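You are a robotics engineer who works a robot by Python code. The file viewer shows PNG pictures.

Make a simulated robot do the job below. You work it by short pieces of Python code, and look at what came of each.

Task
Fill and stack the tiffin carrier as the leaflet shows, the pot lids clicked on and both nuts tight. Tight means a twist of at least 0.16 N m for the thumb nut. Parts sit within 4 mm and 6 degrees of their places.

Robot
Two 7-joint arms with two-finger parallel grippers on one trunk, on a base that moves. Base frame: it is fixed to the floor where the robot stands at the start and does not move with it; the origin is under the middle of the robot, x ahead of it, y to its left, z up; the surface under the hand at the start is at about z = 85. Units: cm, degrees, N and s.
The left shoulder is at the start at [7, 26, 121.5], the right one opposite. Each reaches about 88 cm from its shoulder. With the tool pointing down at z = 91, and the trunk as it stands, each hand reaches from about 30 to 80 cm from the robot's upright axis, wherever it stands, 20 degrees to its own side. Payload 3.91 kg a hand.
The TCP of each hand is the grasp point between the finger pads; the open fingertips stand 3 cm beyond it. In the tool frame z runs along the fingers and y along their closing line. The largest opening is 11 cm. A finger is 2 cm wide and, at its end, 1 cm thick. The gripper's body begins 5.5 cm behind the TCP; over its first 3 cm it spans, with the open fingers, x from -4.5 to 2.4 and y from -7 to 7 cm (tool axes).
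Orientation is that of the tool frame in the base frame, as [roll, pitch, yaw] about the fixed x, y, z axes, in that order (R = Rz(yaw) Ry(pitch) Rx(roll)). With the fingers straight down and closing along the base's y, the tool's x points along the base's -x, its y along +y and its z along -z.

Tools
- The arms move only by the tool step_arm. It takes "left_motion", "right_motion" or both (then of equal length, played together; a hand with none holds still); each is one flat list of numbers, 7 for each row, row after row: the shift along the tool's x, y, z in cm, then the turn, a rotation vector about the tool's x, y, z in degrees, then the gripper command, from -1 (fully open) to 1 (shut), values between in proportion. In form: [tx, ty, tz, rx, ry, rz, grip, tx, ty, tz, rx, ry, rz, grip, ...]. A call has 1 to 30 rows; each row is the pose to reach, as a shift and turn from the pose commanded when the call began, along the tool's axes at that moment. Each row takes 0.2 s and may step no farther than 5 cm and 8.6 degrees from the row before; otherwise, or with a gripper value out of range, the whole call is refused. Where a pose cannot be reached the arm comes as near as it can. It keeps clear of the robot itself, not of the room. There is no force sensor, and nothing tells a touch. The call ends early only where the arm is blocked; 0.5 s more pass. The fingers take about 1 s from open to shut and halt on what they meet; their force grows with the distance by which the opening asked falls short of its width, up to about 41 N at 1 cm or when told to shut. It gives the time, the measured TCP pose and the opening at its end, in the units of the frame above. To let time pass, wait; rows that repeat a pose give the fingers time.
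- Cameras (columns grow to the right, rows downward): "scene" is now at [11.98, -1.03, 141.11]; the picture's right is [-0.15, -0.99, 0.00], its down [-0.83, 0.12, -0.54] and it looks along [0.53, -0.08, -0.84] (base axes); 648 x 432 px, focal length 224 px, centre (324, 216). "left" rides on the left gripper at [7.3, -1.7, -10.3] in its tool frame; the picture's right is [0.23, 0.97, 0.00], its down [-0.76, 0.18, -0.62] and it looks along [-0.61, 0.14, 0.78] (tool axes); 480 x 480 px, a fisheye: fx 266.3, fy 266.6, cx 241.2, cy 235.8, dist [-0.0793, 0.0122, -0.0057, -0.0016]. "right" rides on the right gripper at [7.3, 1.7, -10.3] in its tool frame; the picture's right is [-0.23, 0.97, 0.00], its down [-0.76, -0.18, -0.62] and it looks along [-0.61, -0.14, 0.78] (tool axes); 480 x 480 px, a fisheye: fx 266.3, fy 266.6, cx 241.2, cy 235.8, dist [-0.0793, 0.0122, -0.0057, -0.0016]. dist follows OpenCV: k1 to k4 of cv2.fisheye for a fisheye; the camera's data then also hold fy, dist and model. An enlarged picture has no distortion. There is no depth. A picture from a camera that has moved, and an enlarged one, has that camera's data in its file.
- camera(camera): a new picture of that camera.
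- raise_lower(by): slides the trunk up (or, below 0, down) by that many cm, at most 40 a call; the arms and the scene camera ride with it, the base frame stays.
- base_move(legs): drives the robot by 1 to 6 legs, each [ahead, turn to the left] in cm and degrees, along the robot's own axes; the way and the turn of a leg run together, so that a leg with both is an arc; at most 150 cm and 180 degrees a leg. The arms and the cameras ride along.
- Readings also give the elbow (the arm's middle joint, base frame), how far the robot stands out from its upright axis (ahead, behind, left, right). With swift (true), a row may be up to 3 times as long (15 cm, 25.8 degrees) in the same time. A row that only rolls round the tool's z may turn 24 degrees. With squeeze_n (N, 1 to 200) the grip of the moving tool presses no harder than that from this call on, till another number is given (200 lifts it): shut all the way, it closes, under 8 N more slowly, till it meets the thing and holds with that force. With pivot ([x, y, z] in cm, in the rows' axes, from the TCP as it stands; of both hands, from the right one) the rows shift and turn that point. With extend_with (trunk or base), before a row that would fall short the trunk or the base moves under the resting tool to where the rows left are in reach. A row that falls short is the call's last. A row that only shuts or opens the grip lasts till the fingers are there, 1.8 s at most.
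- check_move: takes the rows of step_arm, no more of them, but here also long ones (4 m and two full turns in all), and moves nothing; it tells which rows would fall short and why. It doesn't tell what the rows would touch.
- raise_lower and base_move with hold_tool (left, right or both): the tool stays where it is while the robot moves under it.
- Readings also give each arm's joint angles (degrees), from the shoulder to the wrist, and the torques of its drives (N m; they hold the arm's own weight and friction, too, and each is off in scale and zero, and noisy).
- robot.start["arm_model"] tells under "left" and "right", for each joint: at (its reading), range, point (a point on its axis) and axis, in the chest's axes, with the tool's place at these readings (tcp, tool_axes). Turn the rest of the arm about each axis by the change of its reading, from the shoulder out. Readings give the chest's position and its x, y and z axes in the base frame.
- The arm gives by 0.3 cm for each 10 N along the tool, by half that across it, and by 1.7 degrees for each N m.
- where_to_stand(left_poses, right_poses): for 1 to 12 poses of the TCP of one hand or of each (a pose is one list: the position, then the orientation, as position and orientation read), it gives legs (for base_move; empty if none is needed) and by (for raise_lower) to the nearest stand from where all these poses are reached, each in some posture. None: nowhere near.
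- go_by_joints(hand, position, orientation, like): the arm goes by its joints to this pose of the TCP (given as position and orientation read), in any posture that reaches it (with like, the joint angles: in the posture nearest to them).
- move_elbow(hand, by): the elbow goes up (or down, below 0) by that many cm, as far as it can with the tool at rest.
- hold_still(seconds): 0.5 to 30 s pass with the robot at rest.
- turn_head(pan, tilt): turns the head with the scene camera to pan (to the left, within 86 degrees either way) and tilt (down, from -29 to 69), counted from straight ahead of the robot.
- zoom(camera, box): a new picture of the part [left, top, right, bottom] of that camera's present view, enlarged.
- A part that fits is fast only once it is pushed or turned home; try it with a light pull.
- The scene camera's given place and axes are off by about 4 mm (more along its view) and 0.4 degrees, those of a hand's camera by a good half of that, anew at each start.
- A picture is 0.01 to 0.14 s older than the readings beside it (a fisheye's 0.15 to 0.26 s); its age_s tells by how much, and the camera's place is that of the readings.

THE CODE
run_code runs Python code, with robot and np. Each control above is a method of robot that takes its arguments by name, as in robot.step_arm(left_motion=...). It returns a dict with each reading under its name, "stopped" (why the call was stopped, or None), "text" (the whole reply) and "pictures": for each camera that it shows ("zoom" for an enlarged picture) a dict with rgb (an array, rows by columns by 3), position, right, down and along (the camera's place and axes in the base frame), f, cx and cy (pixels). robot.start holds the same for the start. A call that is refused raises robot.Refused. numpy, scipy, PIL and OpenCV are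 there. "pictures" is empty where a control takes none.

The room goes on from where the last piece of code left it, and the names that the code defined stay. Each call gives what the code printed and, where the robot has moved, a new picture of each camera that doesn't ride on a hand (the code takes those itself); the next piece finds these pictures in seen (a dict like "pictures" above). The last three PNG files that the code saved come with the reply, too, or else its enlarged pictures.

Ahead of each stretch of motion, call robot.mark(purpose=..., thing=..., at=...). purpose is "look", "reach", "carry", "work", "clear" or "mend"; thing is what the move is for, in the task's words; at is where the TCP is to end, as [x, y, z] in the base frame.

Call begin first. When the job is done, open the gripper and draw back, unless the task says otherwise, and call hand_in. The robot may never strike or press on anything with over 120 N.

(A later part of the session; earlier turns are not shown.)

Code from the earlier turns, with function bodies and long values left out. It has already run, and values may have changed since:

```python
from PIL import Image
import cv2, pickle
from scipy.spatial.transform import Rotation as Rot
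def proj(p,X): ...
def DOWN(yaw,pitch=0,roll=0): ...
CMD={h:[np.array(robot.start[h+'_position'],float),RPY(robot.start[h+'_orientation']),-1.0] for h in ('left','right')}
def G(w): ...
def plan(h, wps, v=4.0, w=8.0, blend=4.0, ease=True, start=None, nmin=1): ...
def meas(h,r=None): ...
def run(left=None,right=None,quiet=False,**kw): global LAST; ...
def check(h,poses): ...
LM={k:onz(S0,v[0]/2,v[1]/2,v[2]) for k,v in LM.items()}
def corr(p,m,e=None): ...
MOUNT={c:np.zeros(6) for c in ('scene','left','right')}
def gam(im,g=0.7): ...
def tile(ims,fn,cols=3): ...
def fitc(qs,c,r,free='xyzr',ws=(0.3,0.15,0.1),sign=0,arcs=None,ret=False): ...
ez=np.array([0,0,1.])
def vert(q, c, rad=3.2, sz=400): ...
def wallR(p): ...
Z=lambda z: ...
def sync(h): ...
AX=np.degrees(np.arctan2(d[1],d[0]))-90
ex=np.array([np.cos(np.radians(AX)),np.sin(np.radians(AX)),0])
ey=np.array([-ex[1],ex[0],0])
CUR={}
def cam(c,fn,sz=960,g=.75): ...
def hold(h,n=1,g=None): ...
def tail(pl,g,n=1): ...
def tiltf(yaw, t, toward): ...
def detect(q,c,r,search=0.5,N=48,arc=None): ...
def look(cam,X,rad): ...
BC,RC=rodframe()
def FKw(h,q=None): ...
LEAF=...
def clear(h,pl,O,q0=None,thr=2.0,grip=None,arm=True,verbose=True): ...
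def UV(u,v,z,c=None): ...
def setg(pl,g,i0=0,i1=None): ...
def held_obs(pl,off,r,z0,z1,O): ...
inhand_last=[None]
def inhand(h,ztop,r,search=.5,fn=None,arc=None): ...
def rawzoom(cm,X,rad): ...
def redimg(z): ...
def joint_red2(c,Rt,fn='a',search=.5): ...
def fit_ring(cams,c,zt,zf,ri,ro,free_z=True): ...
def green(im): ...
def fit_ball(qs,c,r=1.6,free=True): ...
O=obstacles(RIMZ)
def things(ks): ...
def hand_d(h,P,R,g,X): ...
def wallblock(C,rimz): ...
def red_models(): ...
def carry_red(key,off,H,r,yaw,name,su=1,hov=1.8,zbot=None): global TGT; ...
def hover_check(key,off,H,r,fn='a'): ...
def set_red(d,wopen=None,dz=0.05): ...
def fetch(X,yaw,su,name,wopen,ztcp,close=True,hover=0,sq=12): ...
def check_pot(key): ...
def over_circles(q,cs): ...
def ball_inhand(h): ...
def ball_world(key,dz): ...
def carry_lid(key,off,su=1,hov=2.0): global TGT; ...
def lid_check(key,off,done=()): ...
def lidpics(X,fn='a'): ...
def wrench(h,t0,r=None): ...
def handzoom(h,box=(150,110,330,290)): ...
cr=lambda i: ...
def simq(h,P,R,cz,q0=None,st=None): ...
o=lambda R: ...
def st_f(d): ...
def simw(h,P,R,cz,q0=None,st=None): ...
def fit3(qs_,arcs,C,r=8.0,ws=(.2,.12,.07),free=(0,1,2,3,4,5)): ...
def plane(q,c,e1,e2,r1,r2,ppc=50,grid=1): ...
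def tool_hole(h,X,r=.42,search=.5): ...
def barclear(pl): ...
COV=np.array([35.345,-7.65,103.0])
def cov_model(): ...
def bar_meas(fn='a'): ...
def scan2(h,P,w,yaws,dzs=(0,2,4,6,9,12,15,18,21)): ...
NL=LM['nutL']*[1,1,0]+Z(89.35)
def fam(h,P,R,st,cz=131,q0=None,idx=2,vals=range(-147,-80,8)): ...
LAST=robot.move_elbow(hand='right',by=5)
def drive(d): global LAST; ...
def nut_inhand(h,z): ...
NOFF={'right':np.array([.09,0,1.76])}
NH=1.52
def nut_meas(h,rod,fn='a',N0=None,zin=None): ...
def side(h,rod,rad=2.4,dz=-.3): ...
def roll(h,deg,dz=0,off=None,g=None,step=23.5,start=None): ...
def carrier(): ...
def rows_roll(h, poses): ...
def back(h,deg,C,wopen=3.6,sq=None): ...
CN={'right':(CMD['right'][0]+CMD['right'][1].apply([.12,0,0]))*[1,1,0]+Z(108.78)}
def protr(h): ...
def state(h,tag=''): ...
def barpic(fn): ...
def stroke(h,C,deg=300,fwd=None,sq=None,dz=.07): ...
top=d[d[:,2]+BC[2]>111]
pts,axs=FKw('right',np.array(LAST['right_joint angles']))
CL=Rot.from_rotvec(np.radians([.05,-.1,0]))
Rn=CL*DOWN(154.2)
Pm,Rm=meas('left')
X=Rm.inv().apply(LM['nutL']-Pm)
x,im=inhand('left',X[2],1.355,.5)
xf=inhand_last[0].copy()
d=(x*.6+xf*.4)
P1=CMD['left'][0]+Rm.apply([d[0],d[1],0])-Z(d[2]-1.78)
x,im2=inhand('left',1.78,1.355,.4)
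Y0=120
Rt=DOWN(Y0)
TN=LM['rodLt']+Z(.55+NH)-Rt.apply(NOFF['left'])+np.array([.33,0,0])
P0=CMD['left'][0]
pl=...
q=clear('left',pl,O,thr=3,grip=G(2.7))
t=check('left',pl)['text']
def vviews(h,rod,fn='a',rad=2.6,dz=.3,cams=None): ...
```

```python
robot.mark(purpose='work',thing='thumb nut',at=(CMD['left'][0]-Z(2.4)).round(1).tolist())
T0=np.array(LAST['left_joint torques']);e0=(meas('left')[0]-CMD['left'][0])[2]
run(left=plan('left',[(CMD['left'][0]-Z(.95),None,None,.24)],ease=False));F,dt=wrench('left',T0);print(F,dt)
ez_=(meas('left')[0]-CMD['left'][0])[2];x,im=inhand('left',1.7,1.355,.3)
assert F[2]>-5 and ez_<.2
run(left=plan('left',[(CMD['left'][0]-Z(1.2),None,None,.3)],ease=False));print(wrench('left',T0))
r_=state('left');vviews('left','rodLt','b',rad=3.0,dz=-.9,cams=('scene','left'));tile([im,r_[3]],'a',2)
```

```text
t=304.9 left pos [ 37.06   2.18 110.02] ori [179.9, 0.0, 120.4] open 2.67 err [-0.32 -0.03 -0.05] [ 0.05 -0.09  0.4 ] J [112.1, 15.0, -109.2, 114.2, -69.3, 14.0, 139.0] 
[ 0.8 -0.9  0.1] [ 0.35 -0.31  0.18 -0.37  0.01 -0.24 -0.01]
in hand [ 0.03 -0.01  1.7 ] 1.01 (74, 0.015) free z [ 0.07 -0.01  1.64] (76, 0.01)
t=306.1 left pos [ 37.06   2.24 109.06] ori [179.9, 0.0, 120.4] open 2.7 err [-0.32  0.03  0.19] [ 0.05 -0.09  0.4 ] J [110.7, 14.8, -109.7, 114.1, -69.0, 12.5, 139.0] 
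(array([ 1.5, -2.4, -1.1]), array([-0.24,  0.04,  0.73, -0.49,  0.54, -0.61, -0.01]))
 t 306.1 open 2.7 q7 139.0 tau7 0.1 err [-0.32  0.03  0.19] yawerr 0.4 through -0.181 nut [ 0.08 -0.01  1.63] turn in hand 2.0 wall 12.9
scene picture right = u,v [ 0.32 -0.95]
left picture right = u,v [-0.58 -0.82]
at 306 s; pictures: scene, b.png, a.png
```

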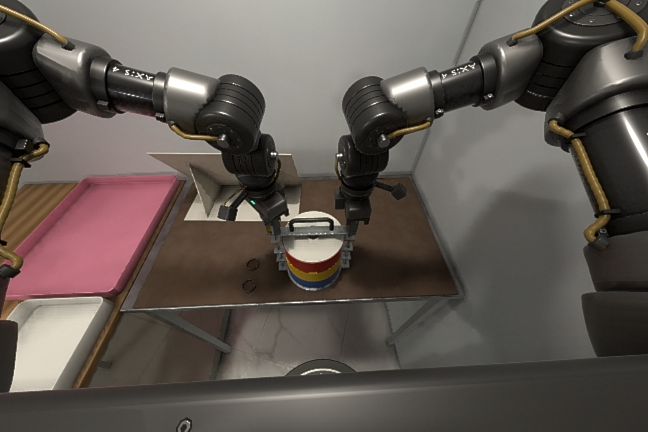

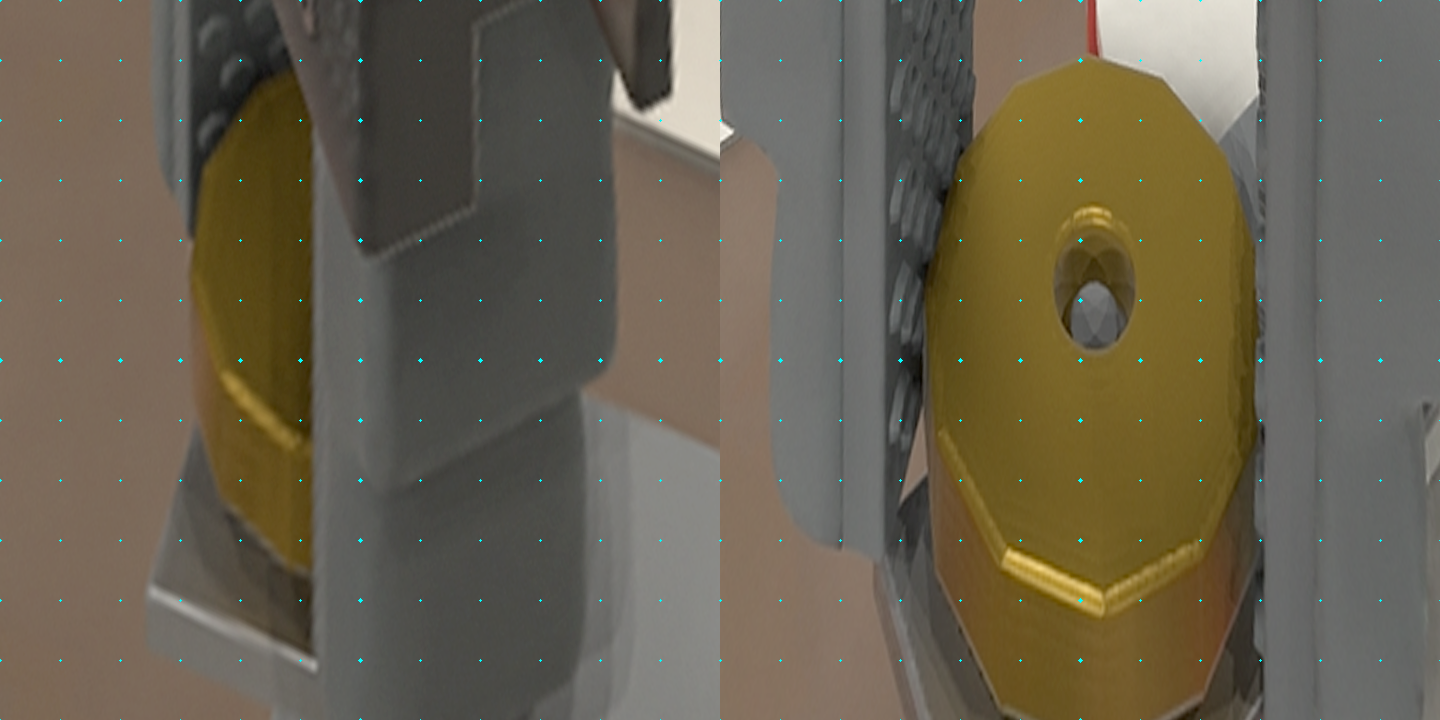

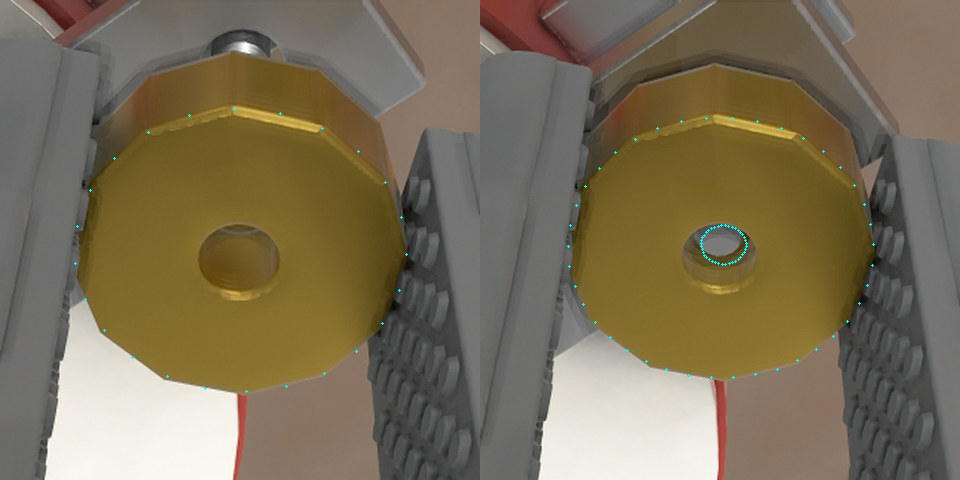

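```python
run(left=plan('left',[(CMD['left'][0]-Z(.25)+np.array([-.02,.04,0]),None,None,.25)],ease=False));print(wrench('left',T0))
r_=state('left');tile([r_[3]],'a',1)
```

```text
t=306.7 left pos [ 37.05   2.24 109.06] ori [179.9, 0.0, 120.4] open 2.66 err [-0.31 -0.01  0.44] [ 0.05 -0.09  0.4 ] J [110.7, 14.8, -109.7, 114.1, -69.0, 12.4, 139.0] 
(array([ 0.6, -2.8, -8. ]), array([-2.91, -1.04, -0.92,  0.17,  0.48, -0.51,  0.  ]))
 t 306.7 open 2.66 q7 139.0 tau7 0.11 err [-0.31 -0.01  0.44] yawerr 0.4 through 0.005 nut [ 0.09 -0.01  1.65] turn in hand 1.6 wall 12.9
at 307 s; pictures: scene, a.png
```

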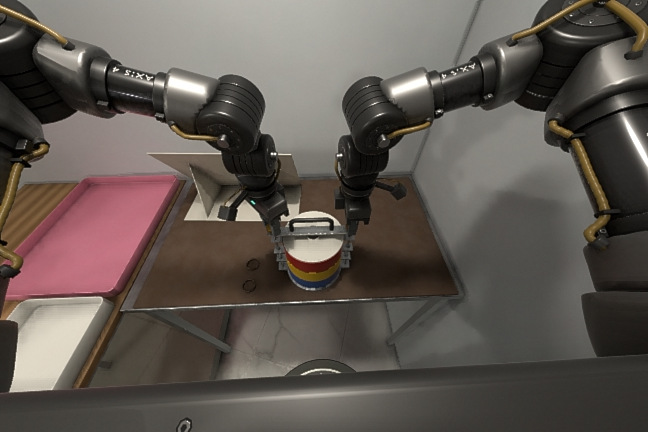

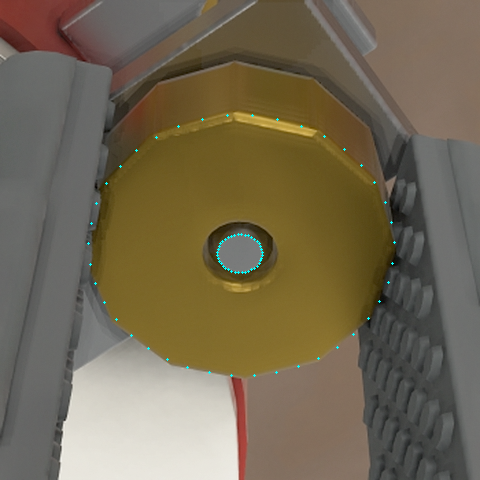

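```python
def carrier():
    CUR['scene']=None
    q=look('scene',COV,9);x,md=fit3([q],[[(AX+20,AX+60),(AX-60,AX-20),(AX+125,AX+235)]],COV,r=7.98,ws=(.3,.15,.07),free=(0,1));d=x[:3]-COV
    print('cover moved u,v',np.round([d@ex,d@ey],2),md)
carrier()
pl=roll('left',288,.04,[.08,0,0]);t=check('left',pl)['text'];print(t);assert 'every row' in t
run(left=pl,quiet=True);r_=state('left','turned');carrier();print(wrench('left',T0));tile([r_[3]],'a',1)
```

```text
cover moved u,v [-0.01  0.03] 0.011
every row is in reach
turned t 309.8 open 2.66 q7 -145.9 tau7 0.1 err [-0.38 -0.08  0.33] yawerr 0.3 through 0.088 nut [ 0.04 -0.    1.72] turn in hand 1.3 wall 12.8
cover moved u,v [0.   0.04] 0.016
(array([  3.7,   1. , -10.2]), array([-3.09,  0.  , -3.05, -0.29, -0.21, -0.29, -0.01]))
at 310 s; pictures: scene, a.png
```

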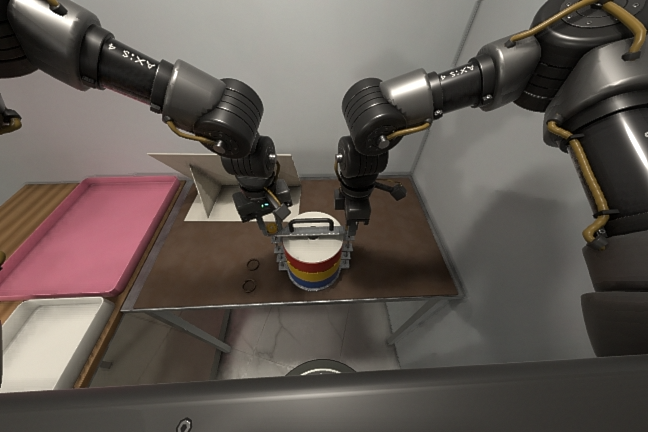

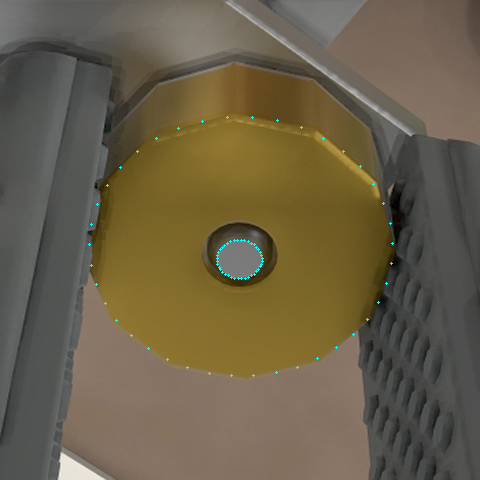

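```python
CN['left']=(CMD['left'][0]+CMD['left'][1].apply([.06,0,0]))*[1,1,0]+Z(108.66)
ims=[]
for i in range(3):
    r1,r2=stroke('left',CN['left']-Z(.02*i),sq=8);ims.append(r2[3])
    if abs(LAST['left_joint torques'][6]-.1)>.1 or np.hypot(*r2[1][:2])>.2: break
tile(ims,'a',3);print('right tau7',LAST['right_joint torques'][6])
```

```text
gripped t 315.0 open 2.66 q7 150.8 tau7 0.13 err [-0.29 -0.14  0.05] yawerr 0.2 through 0.087 nut [ 0.04 -0.01  1.46] turn in hand 2.7 wall 13.1
turned t 318.2 open 2.69 q7 -146.1 tau7 0.1 err [-0.28 -0.06 -0.02] yawerr -0.1 through 0.169 nut [ 0.05 -0.01  1.46] turn in hand 0.6 wall 13.1
cover moved u,v [-0.02  0.04] 0.013
gripped t 323.9 open 2.67 q7 151.0 tau7 0.14 err [-0.28 -0.   -0.03] yawerr 0.1 through 0.16 nut [ 0.03 -0.    1.5 ] turn in hand 2.3 wall 13.1
turned t 327.1 open 2.66 q7 -146.0 tau7 0.12 err [-0.28 -0.04 -0.04] yawerr 0.1 through 0.256 nut [ 0.02 -0.01  1.53] turn in hand 0.3 wall 13.1
cover moved u,v [-0.02  0.05] 0.011
gripped t 331.9 open 2.66 q7 150.5 tau7 0.15 err [-0.25 -0.02 -0.03] yawerr 0.1 through 0.254 nut [ 0.06 -0.    1.59] turn in hand 1.5 wall 13.1
turned t 335.2 open 2.66 q7 -146.3 tau7 0.11 err [-0.26 -0.08  0.05] yawerr -0.4 through 0.328 nut [ 0.07 -0.01  1.59] turn in hand 0.9 wall 13.1
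cover moved u,v [-0.02  0.07] 0.014
right tau7 0.03
at 335 s; pictures: scene, a.png
```

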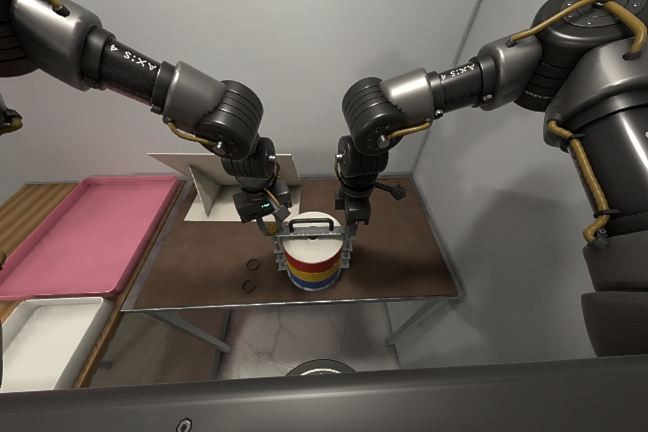

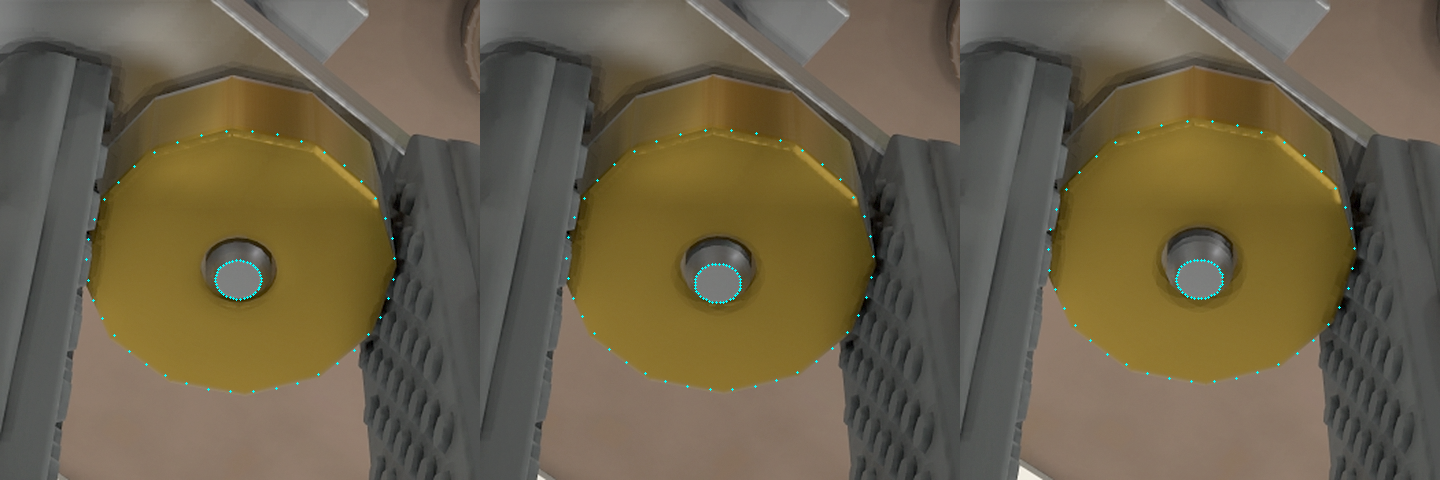

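```python
r1,r2=stroke('left',CN['left']-Z(.06),sq=10);print('right tau7',LAST['right_joint torques'][6])
X=LM['rodLt']-Z(1.5);tile([r2[3],vert(look('scene',X,2.4),X,rad=2,sz=480)],'a',2);barpic('b')
```

```text
gripped t 340.3 open 2.69 q7 150.4 tau7 0.14 err [-0.36 -0.19  0.01] yawerr 0.3 through 0.335 nut [ 0.03 -0.01  1.64] turn in hand 2.2 wall 13.1
turned t 343.9 open 2.72 q7 -146.1 tau7 0.25 err [-0.21  0.07  0.05] yawerr -0.0 through 0.397 nut [ 0.11 -0.01  1.76] turn in hand 2.7 wall 13.1
cover moved u,v [-0.03  0.07] 0.012
right tau7 0.03
at 344 s; pictures: scene, a.png, b.png
```

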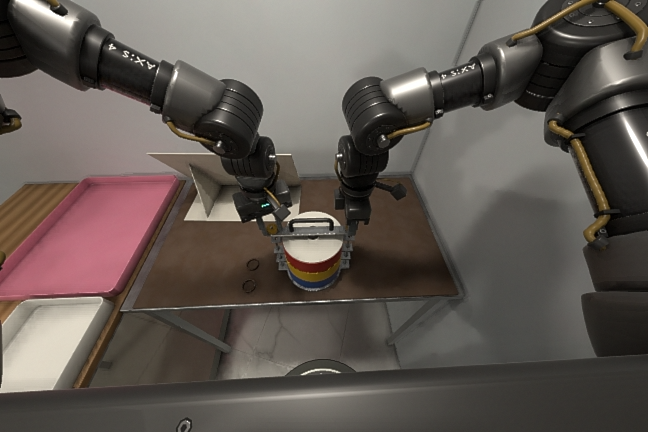

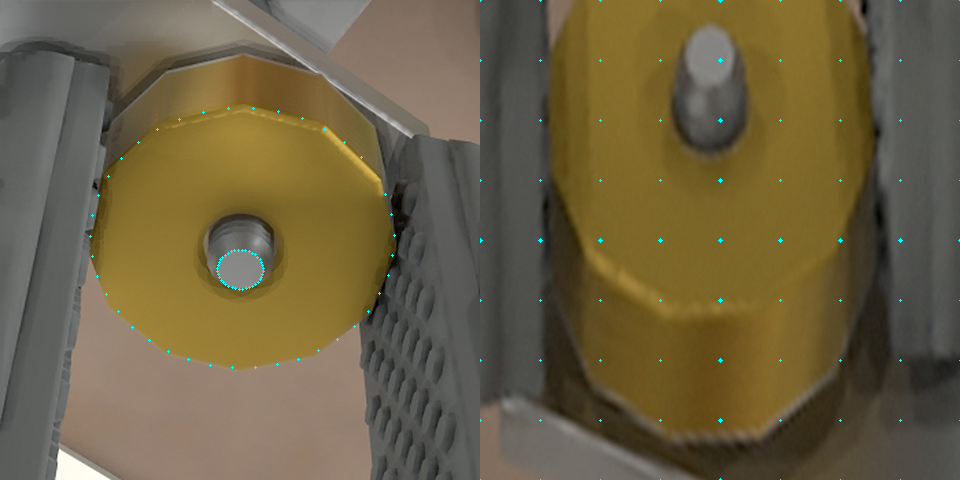

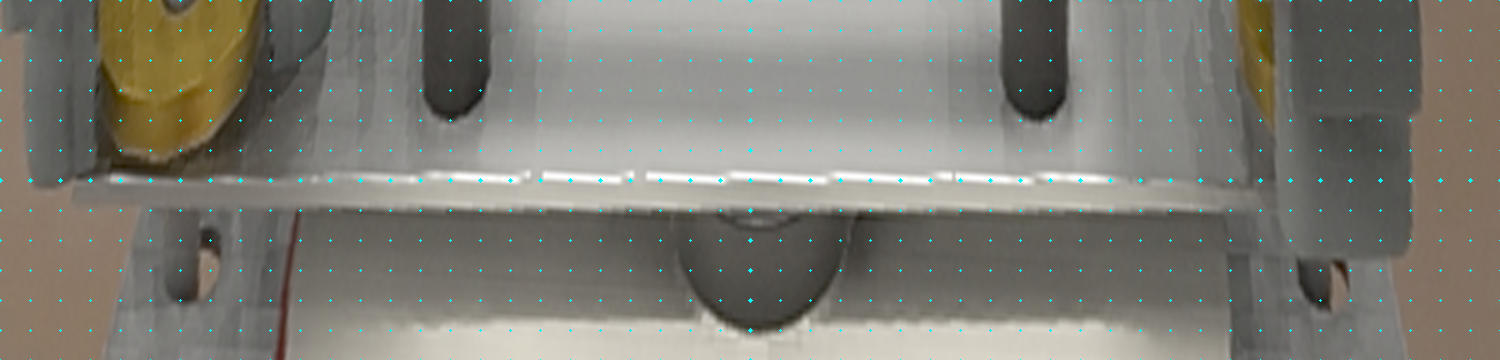

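```python
def tau7(h,n=6):
    v=[LAST[h+'_joint torques'][6]]
    return v
def nutang(h):
    r_=protr(h);y=meas(h)[1].as_euler('xyz',degrees=True)[2];return r_,y
def tstep(h,deg,sq=None,dz=0):
    run(**{h:roll(h,deg,dz,[.08,0,0],step=8)},**({'squeeze_n':sq} if sq else {}),quiet=True);r_=state(h,'step %g'%deg);return r_
run(left=hold('left',2,1.0),squeeze_n=30,quiet=True);r_=state('left','firm')
for i in range(4):
    r_=tstep('left',4)
    if abs(LAST['left_joint torques'][6]-.12)>.38: break
carrier();print('right tau7',LAST['right_joint torques'][6]);tile([r_[3]],'a',1)
```

```text
firm t 344.3 open 2.68 q7 -146.1 tau7 0.17 err [-0.22  0.07  0.05] yawerr -0.0 through 0.399 nut [ 0.09 -0.    1.78] turn in hand 2.9 wall 13.1
step 4 t 345.1 open 2.68 q7 -149.2 tau7 -0.12 err [-0.32  0.04  0.11] yawerr 0.8 through 0.398 nut [0.04 0.01 1.77] turn in hand 2.0 wall 13.1
step 4 t 345.8 open 2.68 q7 -153.5 tau7 -0.17 err [-0.28  0.05  0.11] yawerr 0.7 through 0.396 nut [ 0.07 -0.01  1.76] turn in hand -0.7 wall 13.1
step 4 t 346.5 open 2.68 q7 -157.2 tau7 -0.16 err [-0.27  0.05  0.12] yawerr 0.7 through 0.397 nut [ 0.09 -0.    1.77] turn in hand -1.8 wall 13.1
step 4 t 347.2 open 2.68 q7 -161.0 tau7 -0.21 err [-0.3   0.05  0.11] yawerr 0.9 through 0.405 nut [ 0.09 -0.01  1.76] turn in hand -1.3 wall 13.1
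cover moved u,v [-0.04  0.08] 0.014
right tau7 -0.02
at 347 s; pictures: scene, a.png
```

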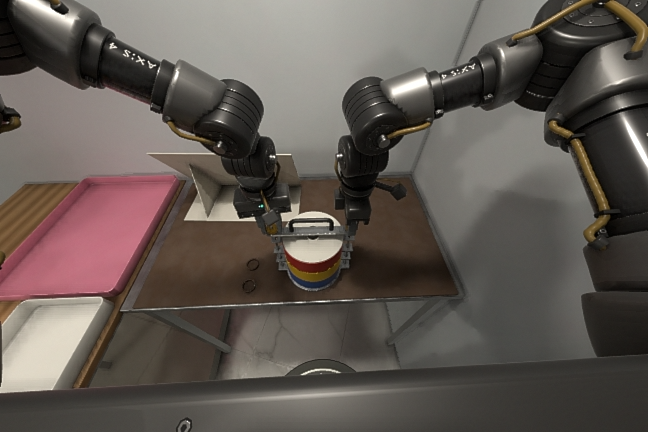

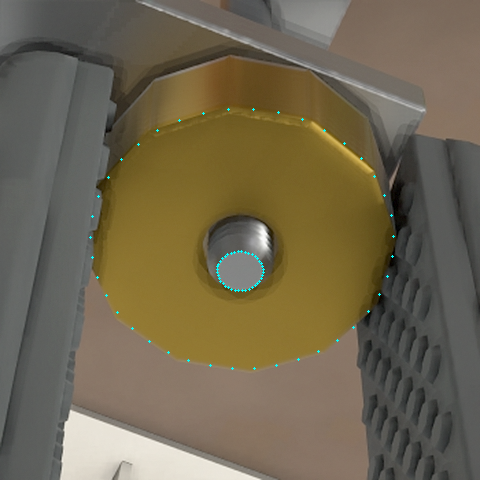

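```python
robot.mark(purpose='work',thing='thumb nut',at=CMD['right'][0].round(1).tolist())
run(right=hold('right',1,1.0)+roll('right',24,0,[.08,0,0],step=12),squeeze_n=30,quiet=True);r_=state('right','24')
while abs(LAST['right_joint torques'][6]-.03)<.31 and LAST['right_joint angles'][6]<152:
    r_=tstep('right',10 if abs(LAST['right_joint torques'][6]-.03)<.2 else 6)
carrier();print('left tau7',LAST['left_joint torques'][6]);tile([r_[3]],'a',1)
```

```text
24 t 348.4 open 2.66 q7 123.4 tau7 0.18 err [-0.51  0.34 -0.07] yawerr 0.4 through 0.382 nut [0.1  0.01 1.65] turn in hand -0.8 wall 12.8
step 10 t 349.3 open 2.66 q7 133.2 tau7 0.25 err [-0.52  0.34 -0.07] yawerr 0.4 through 0.398 nut [0.09 0.01 1.69] turn in hand -3.0 wall 12.0
step 6 t 350.1 open 2.66 q7 139.1 tau7 0.23 err [-0.53  0.34 -0.07] yawerr 0.5 through 0.4 nut [0.09 0.01 1.69] turn in hand -1.9 wall 12.5
step 6 t 350.8 open 2.67 q7 145.0 tau7 0.25 err [-0.5   0.36 -0.06] yawerr 0.3 through 0.399 nut [0.09 0.01 1.71] turn in hand -5.2 wall 12.1
step 6 t 352.0 open 2.68 q7 150.8 tau7 0.17 err [-0.39  0.3  -0.03] yawerr 0.4 through 0.408 nut [0.16 0.02 1.71] turn in hand -11.3 wall 12.2
step 10 t 352.8 open 2.67 q7 161.0 tau7 0.14 err [-0.48  0.32 -0.01] yawerr 0.1 through 0.397 nut [0.12 0.01 1.68] turn in hand 7.2 wall 12.1
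cover moved u,v [-0.03  0.08] 0.013
left tau7 -0.09
at 353 s; pictures: scene, a.png
```

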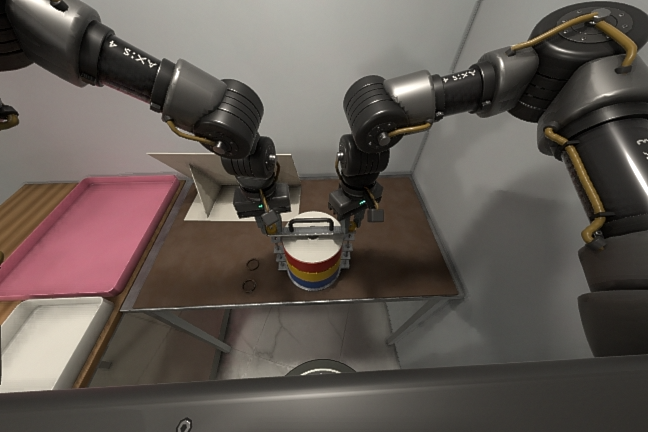

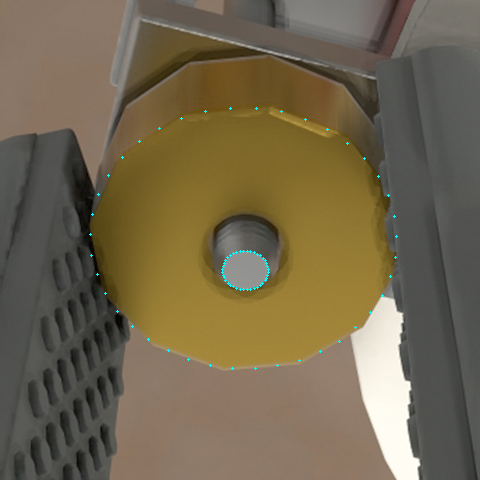

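```python
Cc=CMD['right'][0]+CMD['right'][1].apply([.06,0,0])
back('right',52,Cc,sq=200);r_=state('right','gripped')
for d in (10,8,8):
    run(right=roll('right',d,0,r_[1]*[1,0,0],step=10),quiet=True);r2=state('right','step')
    if LAST['right_joint torques'][6]>.37 or abs(r2[2]-r_[2])>6: break
carrier();print('left tau7',LAST['left_joint torques'][6]);tile([r_[3],r2[3]],'a',2)
```

```text
gripped t 355.2 open 2.64 q7 110.0 tau7 -0.02 err [-0.42  0.33  0.11] yawerr -0.1 through -0.11 nut [0.04 0.   1.83] turn in hand -3.0 wall 12.5
step t 356.0 open 2.72 q7 119.2 tau7 0.31 err [-0.46  0.28  0.11] yawerr 0.5 through 0.394 nut [-0.02  0.01  1.82] turn in hand -9.0 wall 12.5
step t 356.7 open 2.68 q7 127.3 tau7 0.23 err [-0.49  0.29  0.1 ] yawerr 0.4 through 0.4 nut [-0.01  0.01  1.8 ] turn in hand -13.6 wall 12.3
cover moved u,v [-0.03  0.07] 0.012
left tau7 -0.02
at 357 s; pictures: scene, a.png
```

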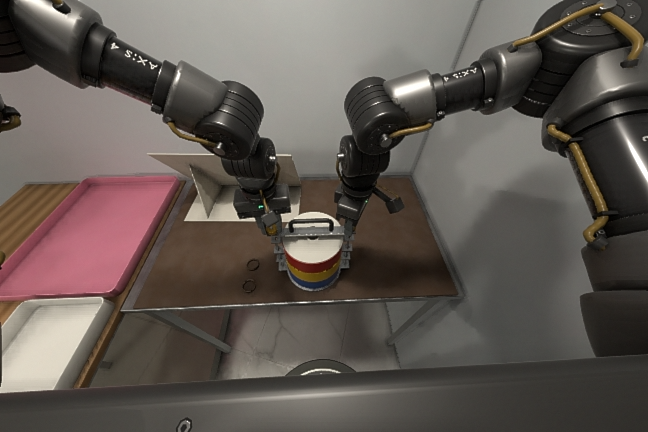

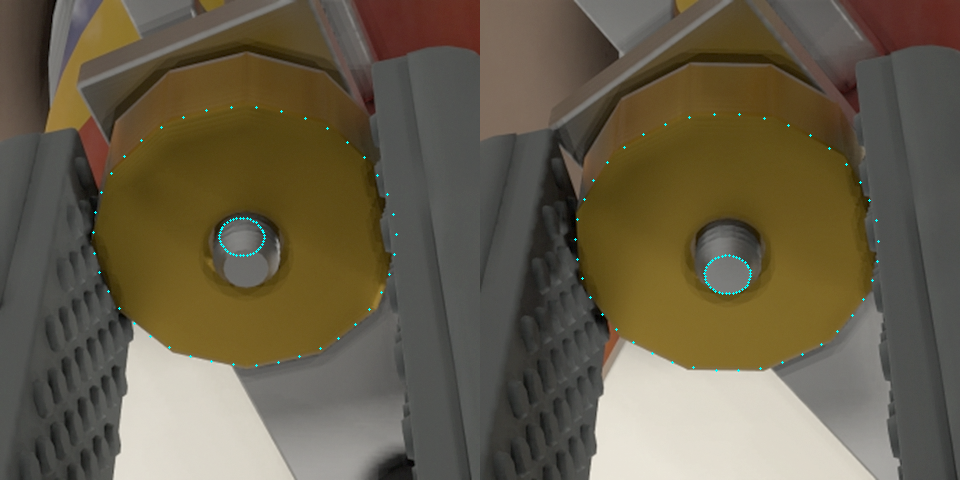

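```python
robot.mark(purpose='work',thing='thumb nut',at=CMD['left'][0].round(1).tolist())
r1=state('left','before')
run(left=hold('left',1,1.0)+roll('left',6,0,[.08,0,0],step=10),squeeze_n=200,quiet=True);r2=state('left','step');carrier()
for h in ('left','right'):
    pl=[[CMD[h][0]+Z(d),CMD[h][1],G(3.8)] for d in (0,2,4,6,8)];clear(h,pl,O,thr=2.5)
```

```text
before t 356.7 open 2.68 q7 -161.2 tau7 -0.02 err [-0.31  0.05  0.11] yawerr 0.3 through 0.405 nut [ 0.05 -0.    1.78] turn in hand -2.7 wall 12.3
step t 358.0 open 2.7 q7 -166.7 tau7 -0.3 err [-0.37  0.07  0.11] yawerr 0.7 through 0.406 nut [-0.05 -0.    1.83] turn in hand -9.1 wall 12.3
cover moved u,v [-0.03  0.08] 0.015
left 5 rows; ikerr 0.0 wall 73.0 q [131, 10, -126, 115, -49, 27, -169] {'rodL-tip': (1.5, 1), 'rodL-fing': (1.8, 0), 'bar-tip': (0.2, 0), 'handle-tip': (1.4, 0), 'handle-fing': (0.9, 0)}
right 5 rows; ikerr 0.0 wall 11.3 q [118, 14, -104, 111, -73, 22, 126] {'rodR-tip': (1.1, 0), 'rodR-fing': (1.7, 0), 'bar-tip': (0.4, 0)}
at 358 s; pictures: scene, 2132_zoom.png, 2135_zoom.png, 2137_zoom.png
```

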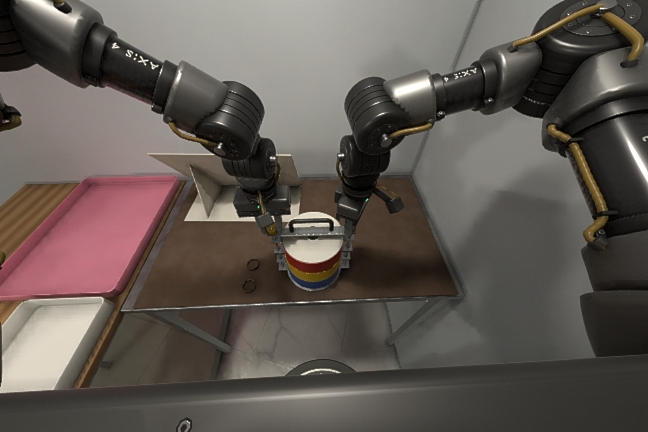

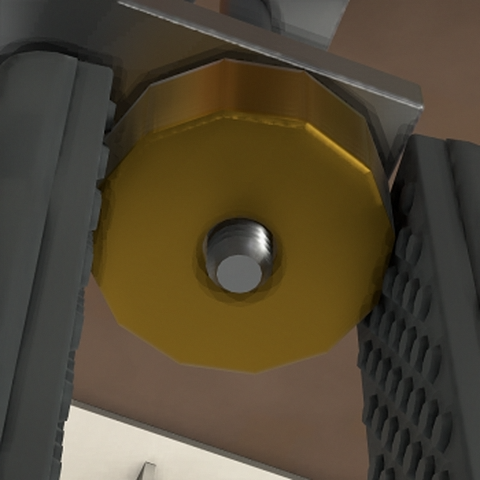

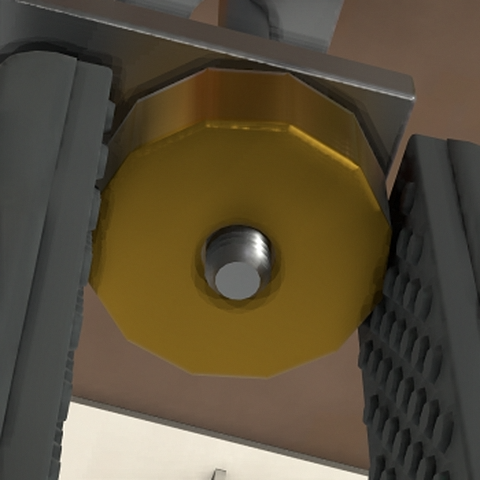

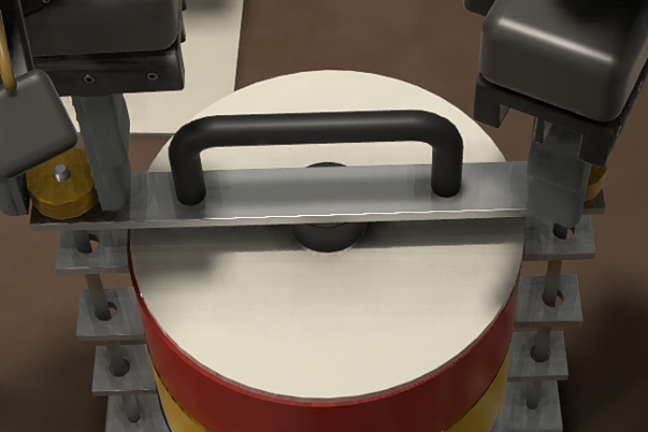

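```python
PL,PR=CMD['left'][0].copy(),CMD['right'][0].copy()
EL=PL+Z(12)+9*ey;ER=PR+Z(12)+5*ex-1*ey
robot.mark(purpose='clear',thing='thumb nuts',at=EL.round(1).tolist())
pl=plan('left',[(PL+Z(6),None,G(3.7),2.5),(EL,Rot.from_euler('z',25,degrees=True)*CMD['left'][1],G(3.7))],blend=2,start=[PL,CMD['left'][1],G(3.7)])
pr=plan('right',[(PR+Z(6),None,G(3.7),2.5),(ER,None,G(3.7))],blend=2,start=[PR,CMD['right'][1],G(3.7)],nmin=len(pl))
pl=hold('left',1,G(3.7))+setg(pl,-1.0,3);pr=hold('right',1,G(3.7))+setg(pr,-1.0,3)
for h,p in (('left',pl),('right',pr)): clear(h,p[2:],O,thr=2.5);print(check(h,p)['text'],[round(x[0][2],1) for x in p])
assert all('every row' in check(h,p)['text'] for h,p in (('left',pl),('right',pr)))
run(left=pl,right=pr);print('wall',wallR(LAST['right_elbow']))
for k in CUR: CUR[k]=None
q=look('scene',BC*[1,1,0]+Z(98),14);Image.fromarray(gam(q['rgb'])).resize((1296,864),Image.LANCZOS).save('a.png');cam('left','b');cam('right','c')
```

```text
left 6 rows; ikerr 0.0 wall 73.6 q [138, 23, -130, 118, -54, 30, -155] {'rodL-tip': (2.1, 0), 'handle-tip': (1.5, 0)}
every row is in reach [np.float64(108.5), np.float64(109.7), np.float64(112.0), np.float64(114.4), np.float64(116.4), np.float64(118.1), np.float64(119.8), np.float64(120.5)]
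right 6 rows; ikerr 0.0 wall 11.4 q [121, 13, -107, 98, -76, 29, 112] {'rodR-tip': (1.5, 0)}
every row is in reach [np.float64(108.7), np.float64(109.6), np.float64(111.4), np.float64(113.2), np.float64(115.3), np.float64(117.5), np.float64(119.7), np.float64(120.7)]
t=361.2 left pos [ 38.85  11.13 120.56] ori [-179.8, 0.1, -164.7] open 10.99 err [-0.19 -0.03  0.03] [-0.17 -0.15  0.3 ] J [138.2, 23.2, -128.9, 118.8, -54.5, 30.6, -154.2] 
t=361.2 right pos [ 38.02 -18.67 120.61] ori [180.0, -0.2, -129.3] open 10.98 err [-0.45  0.55 -0.05] [-0.76 -0.02 -0.3 ] J [125.1, 12.1, -112.3, 100.2, -69.9, 31.3, 115.6] 
wall 12.76867941798921
at 361 s; pictures: scene, a.png, b.png, c.png
```

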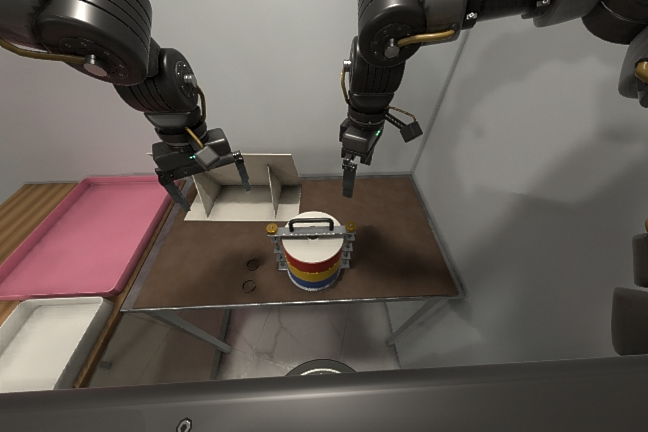

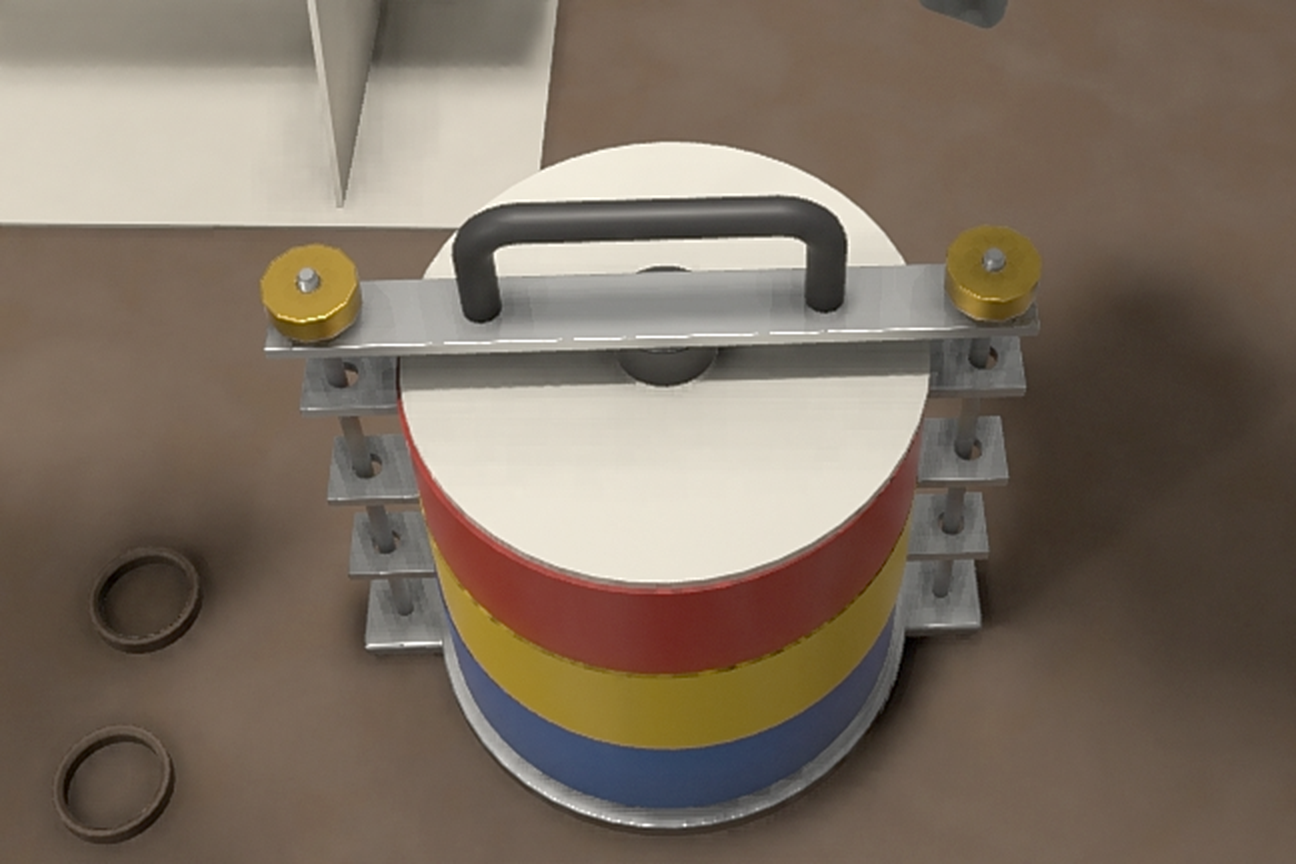

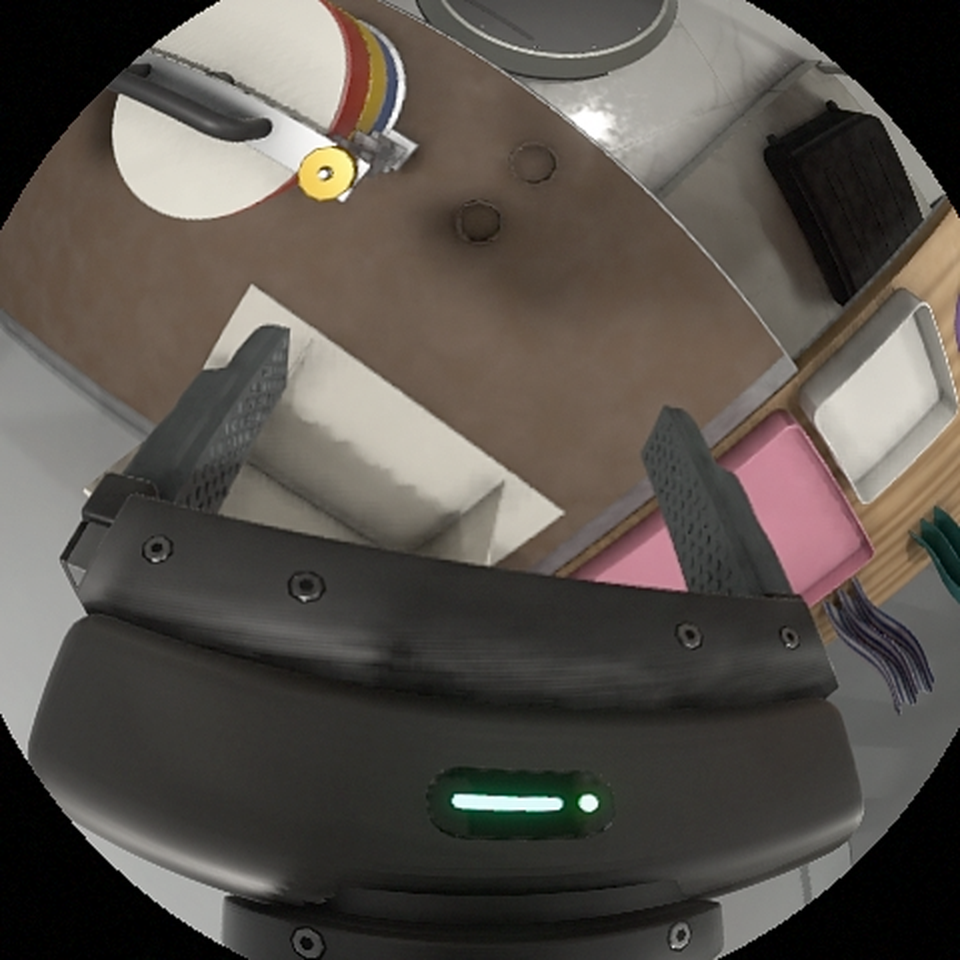

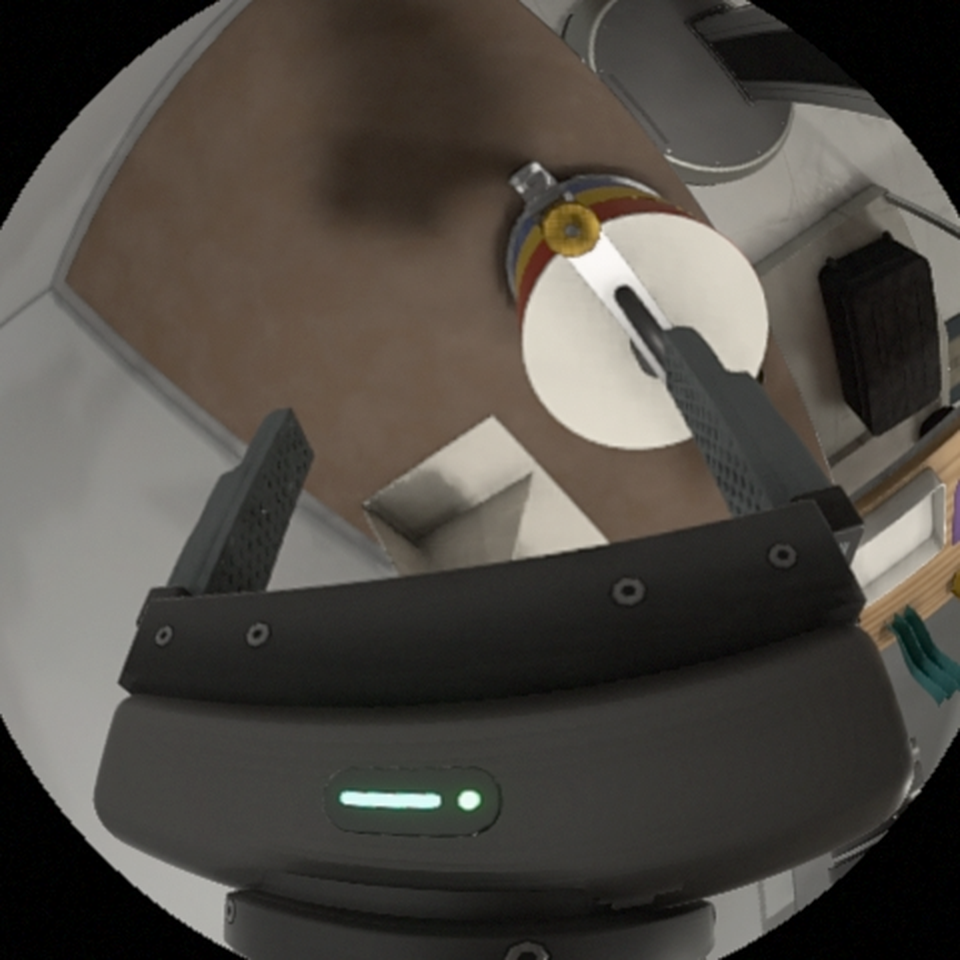

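```python
tips={}
for k in ('rodLt','rodRt'):
    q=look('scene',LM[k],1.8);x,sc,info=detect(q,LM[k],.2,.25);tips[k]=x
    c,i2=fitc([q],x-Z(.4),1.355,'xy',ws=(.15,.08));print(k,'moved',np.round([(x-LM[k])@ex,(x-LM[k])@ey],2),info,'nut centre - tip (0.4 lower assumed)',np.round([(c[:3]-x)@ex,(c[:3]-x)@ey],2))
mid=(tips['rodLt']+tips['rodRt'])/2
qs=look('scene',COV,9);qr=look('right',COV,9)
x,md=fit3([qs],[[(AX-45,AX+45),(AX+110,AX+135),(AX+225,AX+250)]],COV,r=7.98,ws=(.25,.12,.07),free=(0,1));d=x[:3]-mid
print('cover centre - rods midpoint',np.round([d@ex,d@ey],2),np.hypot(d[0],d[1]).round(2),md);barpic('a')
```

```text
rodLt moved [0.02 0.09] (88, 0.004) nut centre - tip (0.4 lower assumed) [-0.01  0.  ]
rodRt moved [-0.08  0.1 ] (85, 0.005) nut centre - tip (0.4 lower assumed) [-0.03  0.01]
cover centre - rods midpoint [ 0.19 -0.24] 0.31 0.015
at 361 s; pictures: a.png
```

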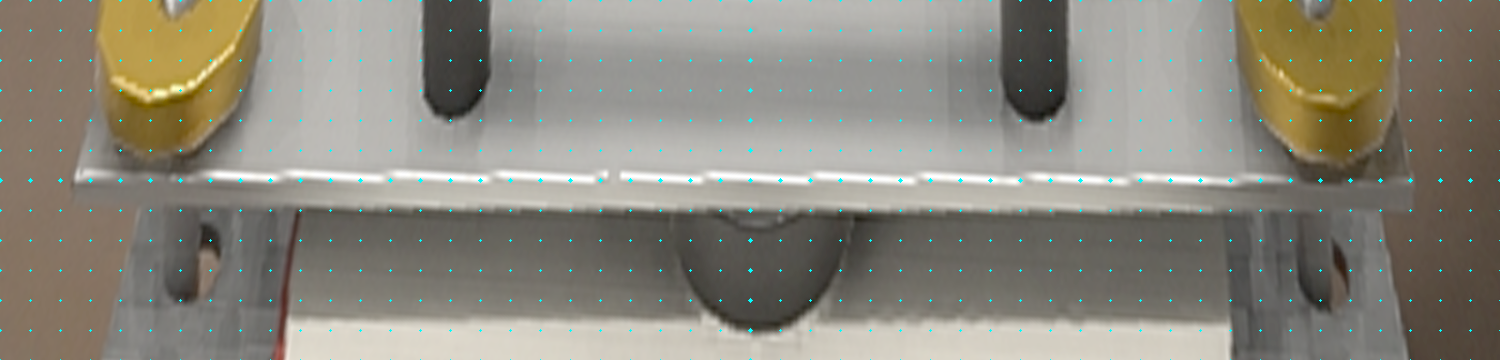

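Request:
hand_in()

```text
Handed in.
```

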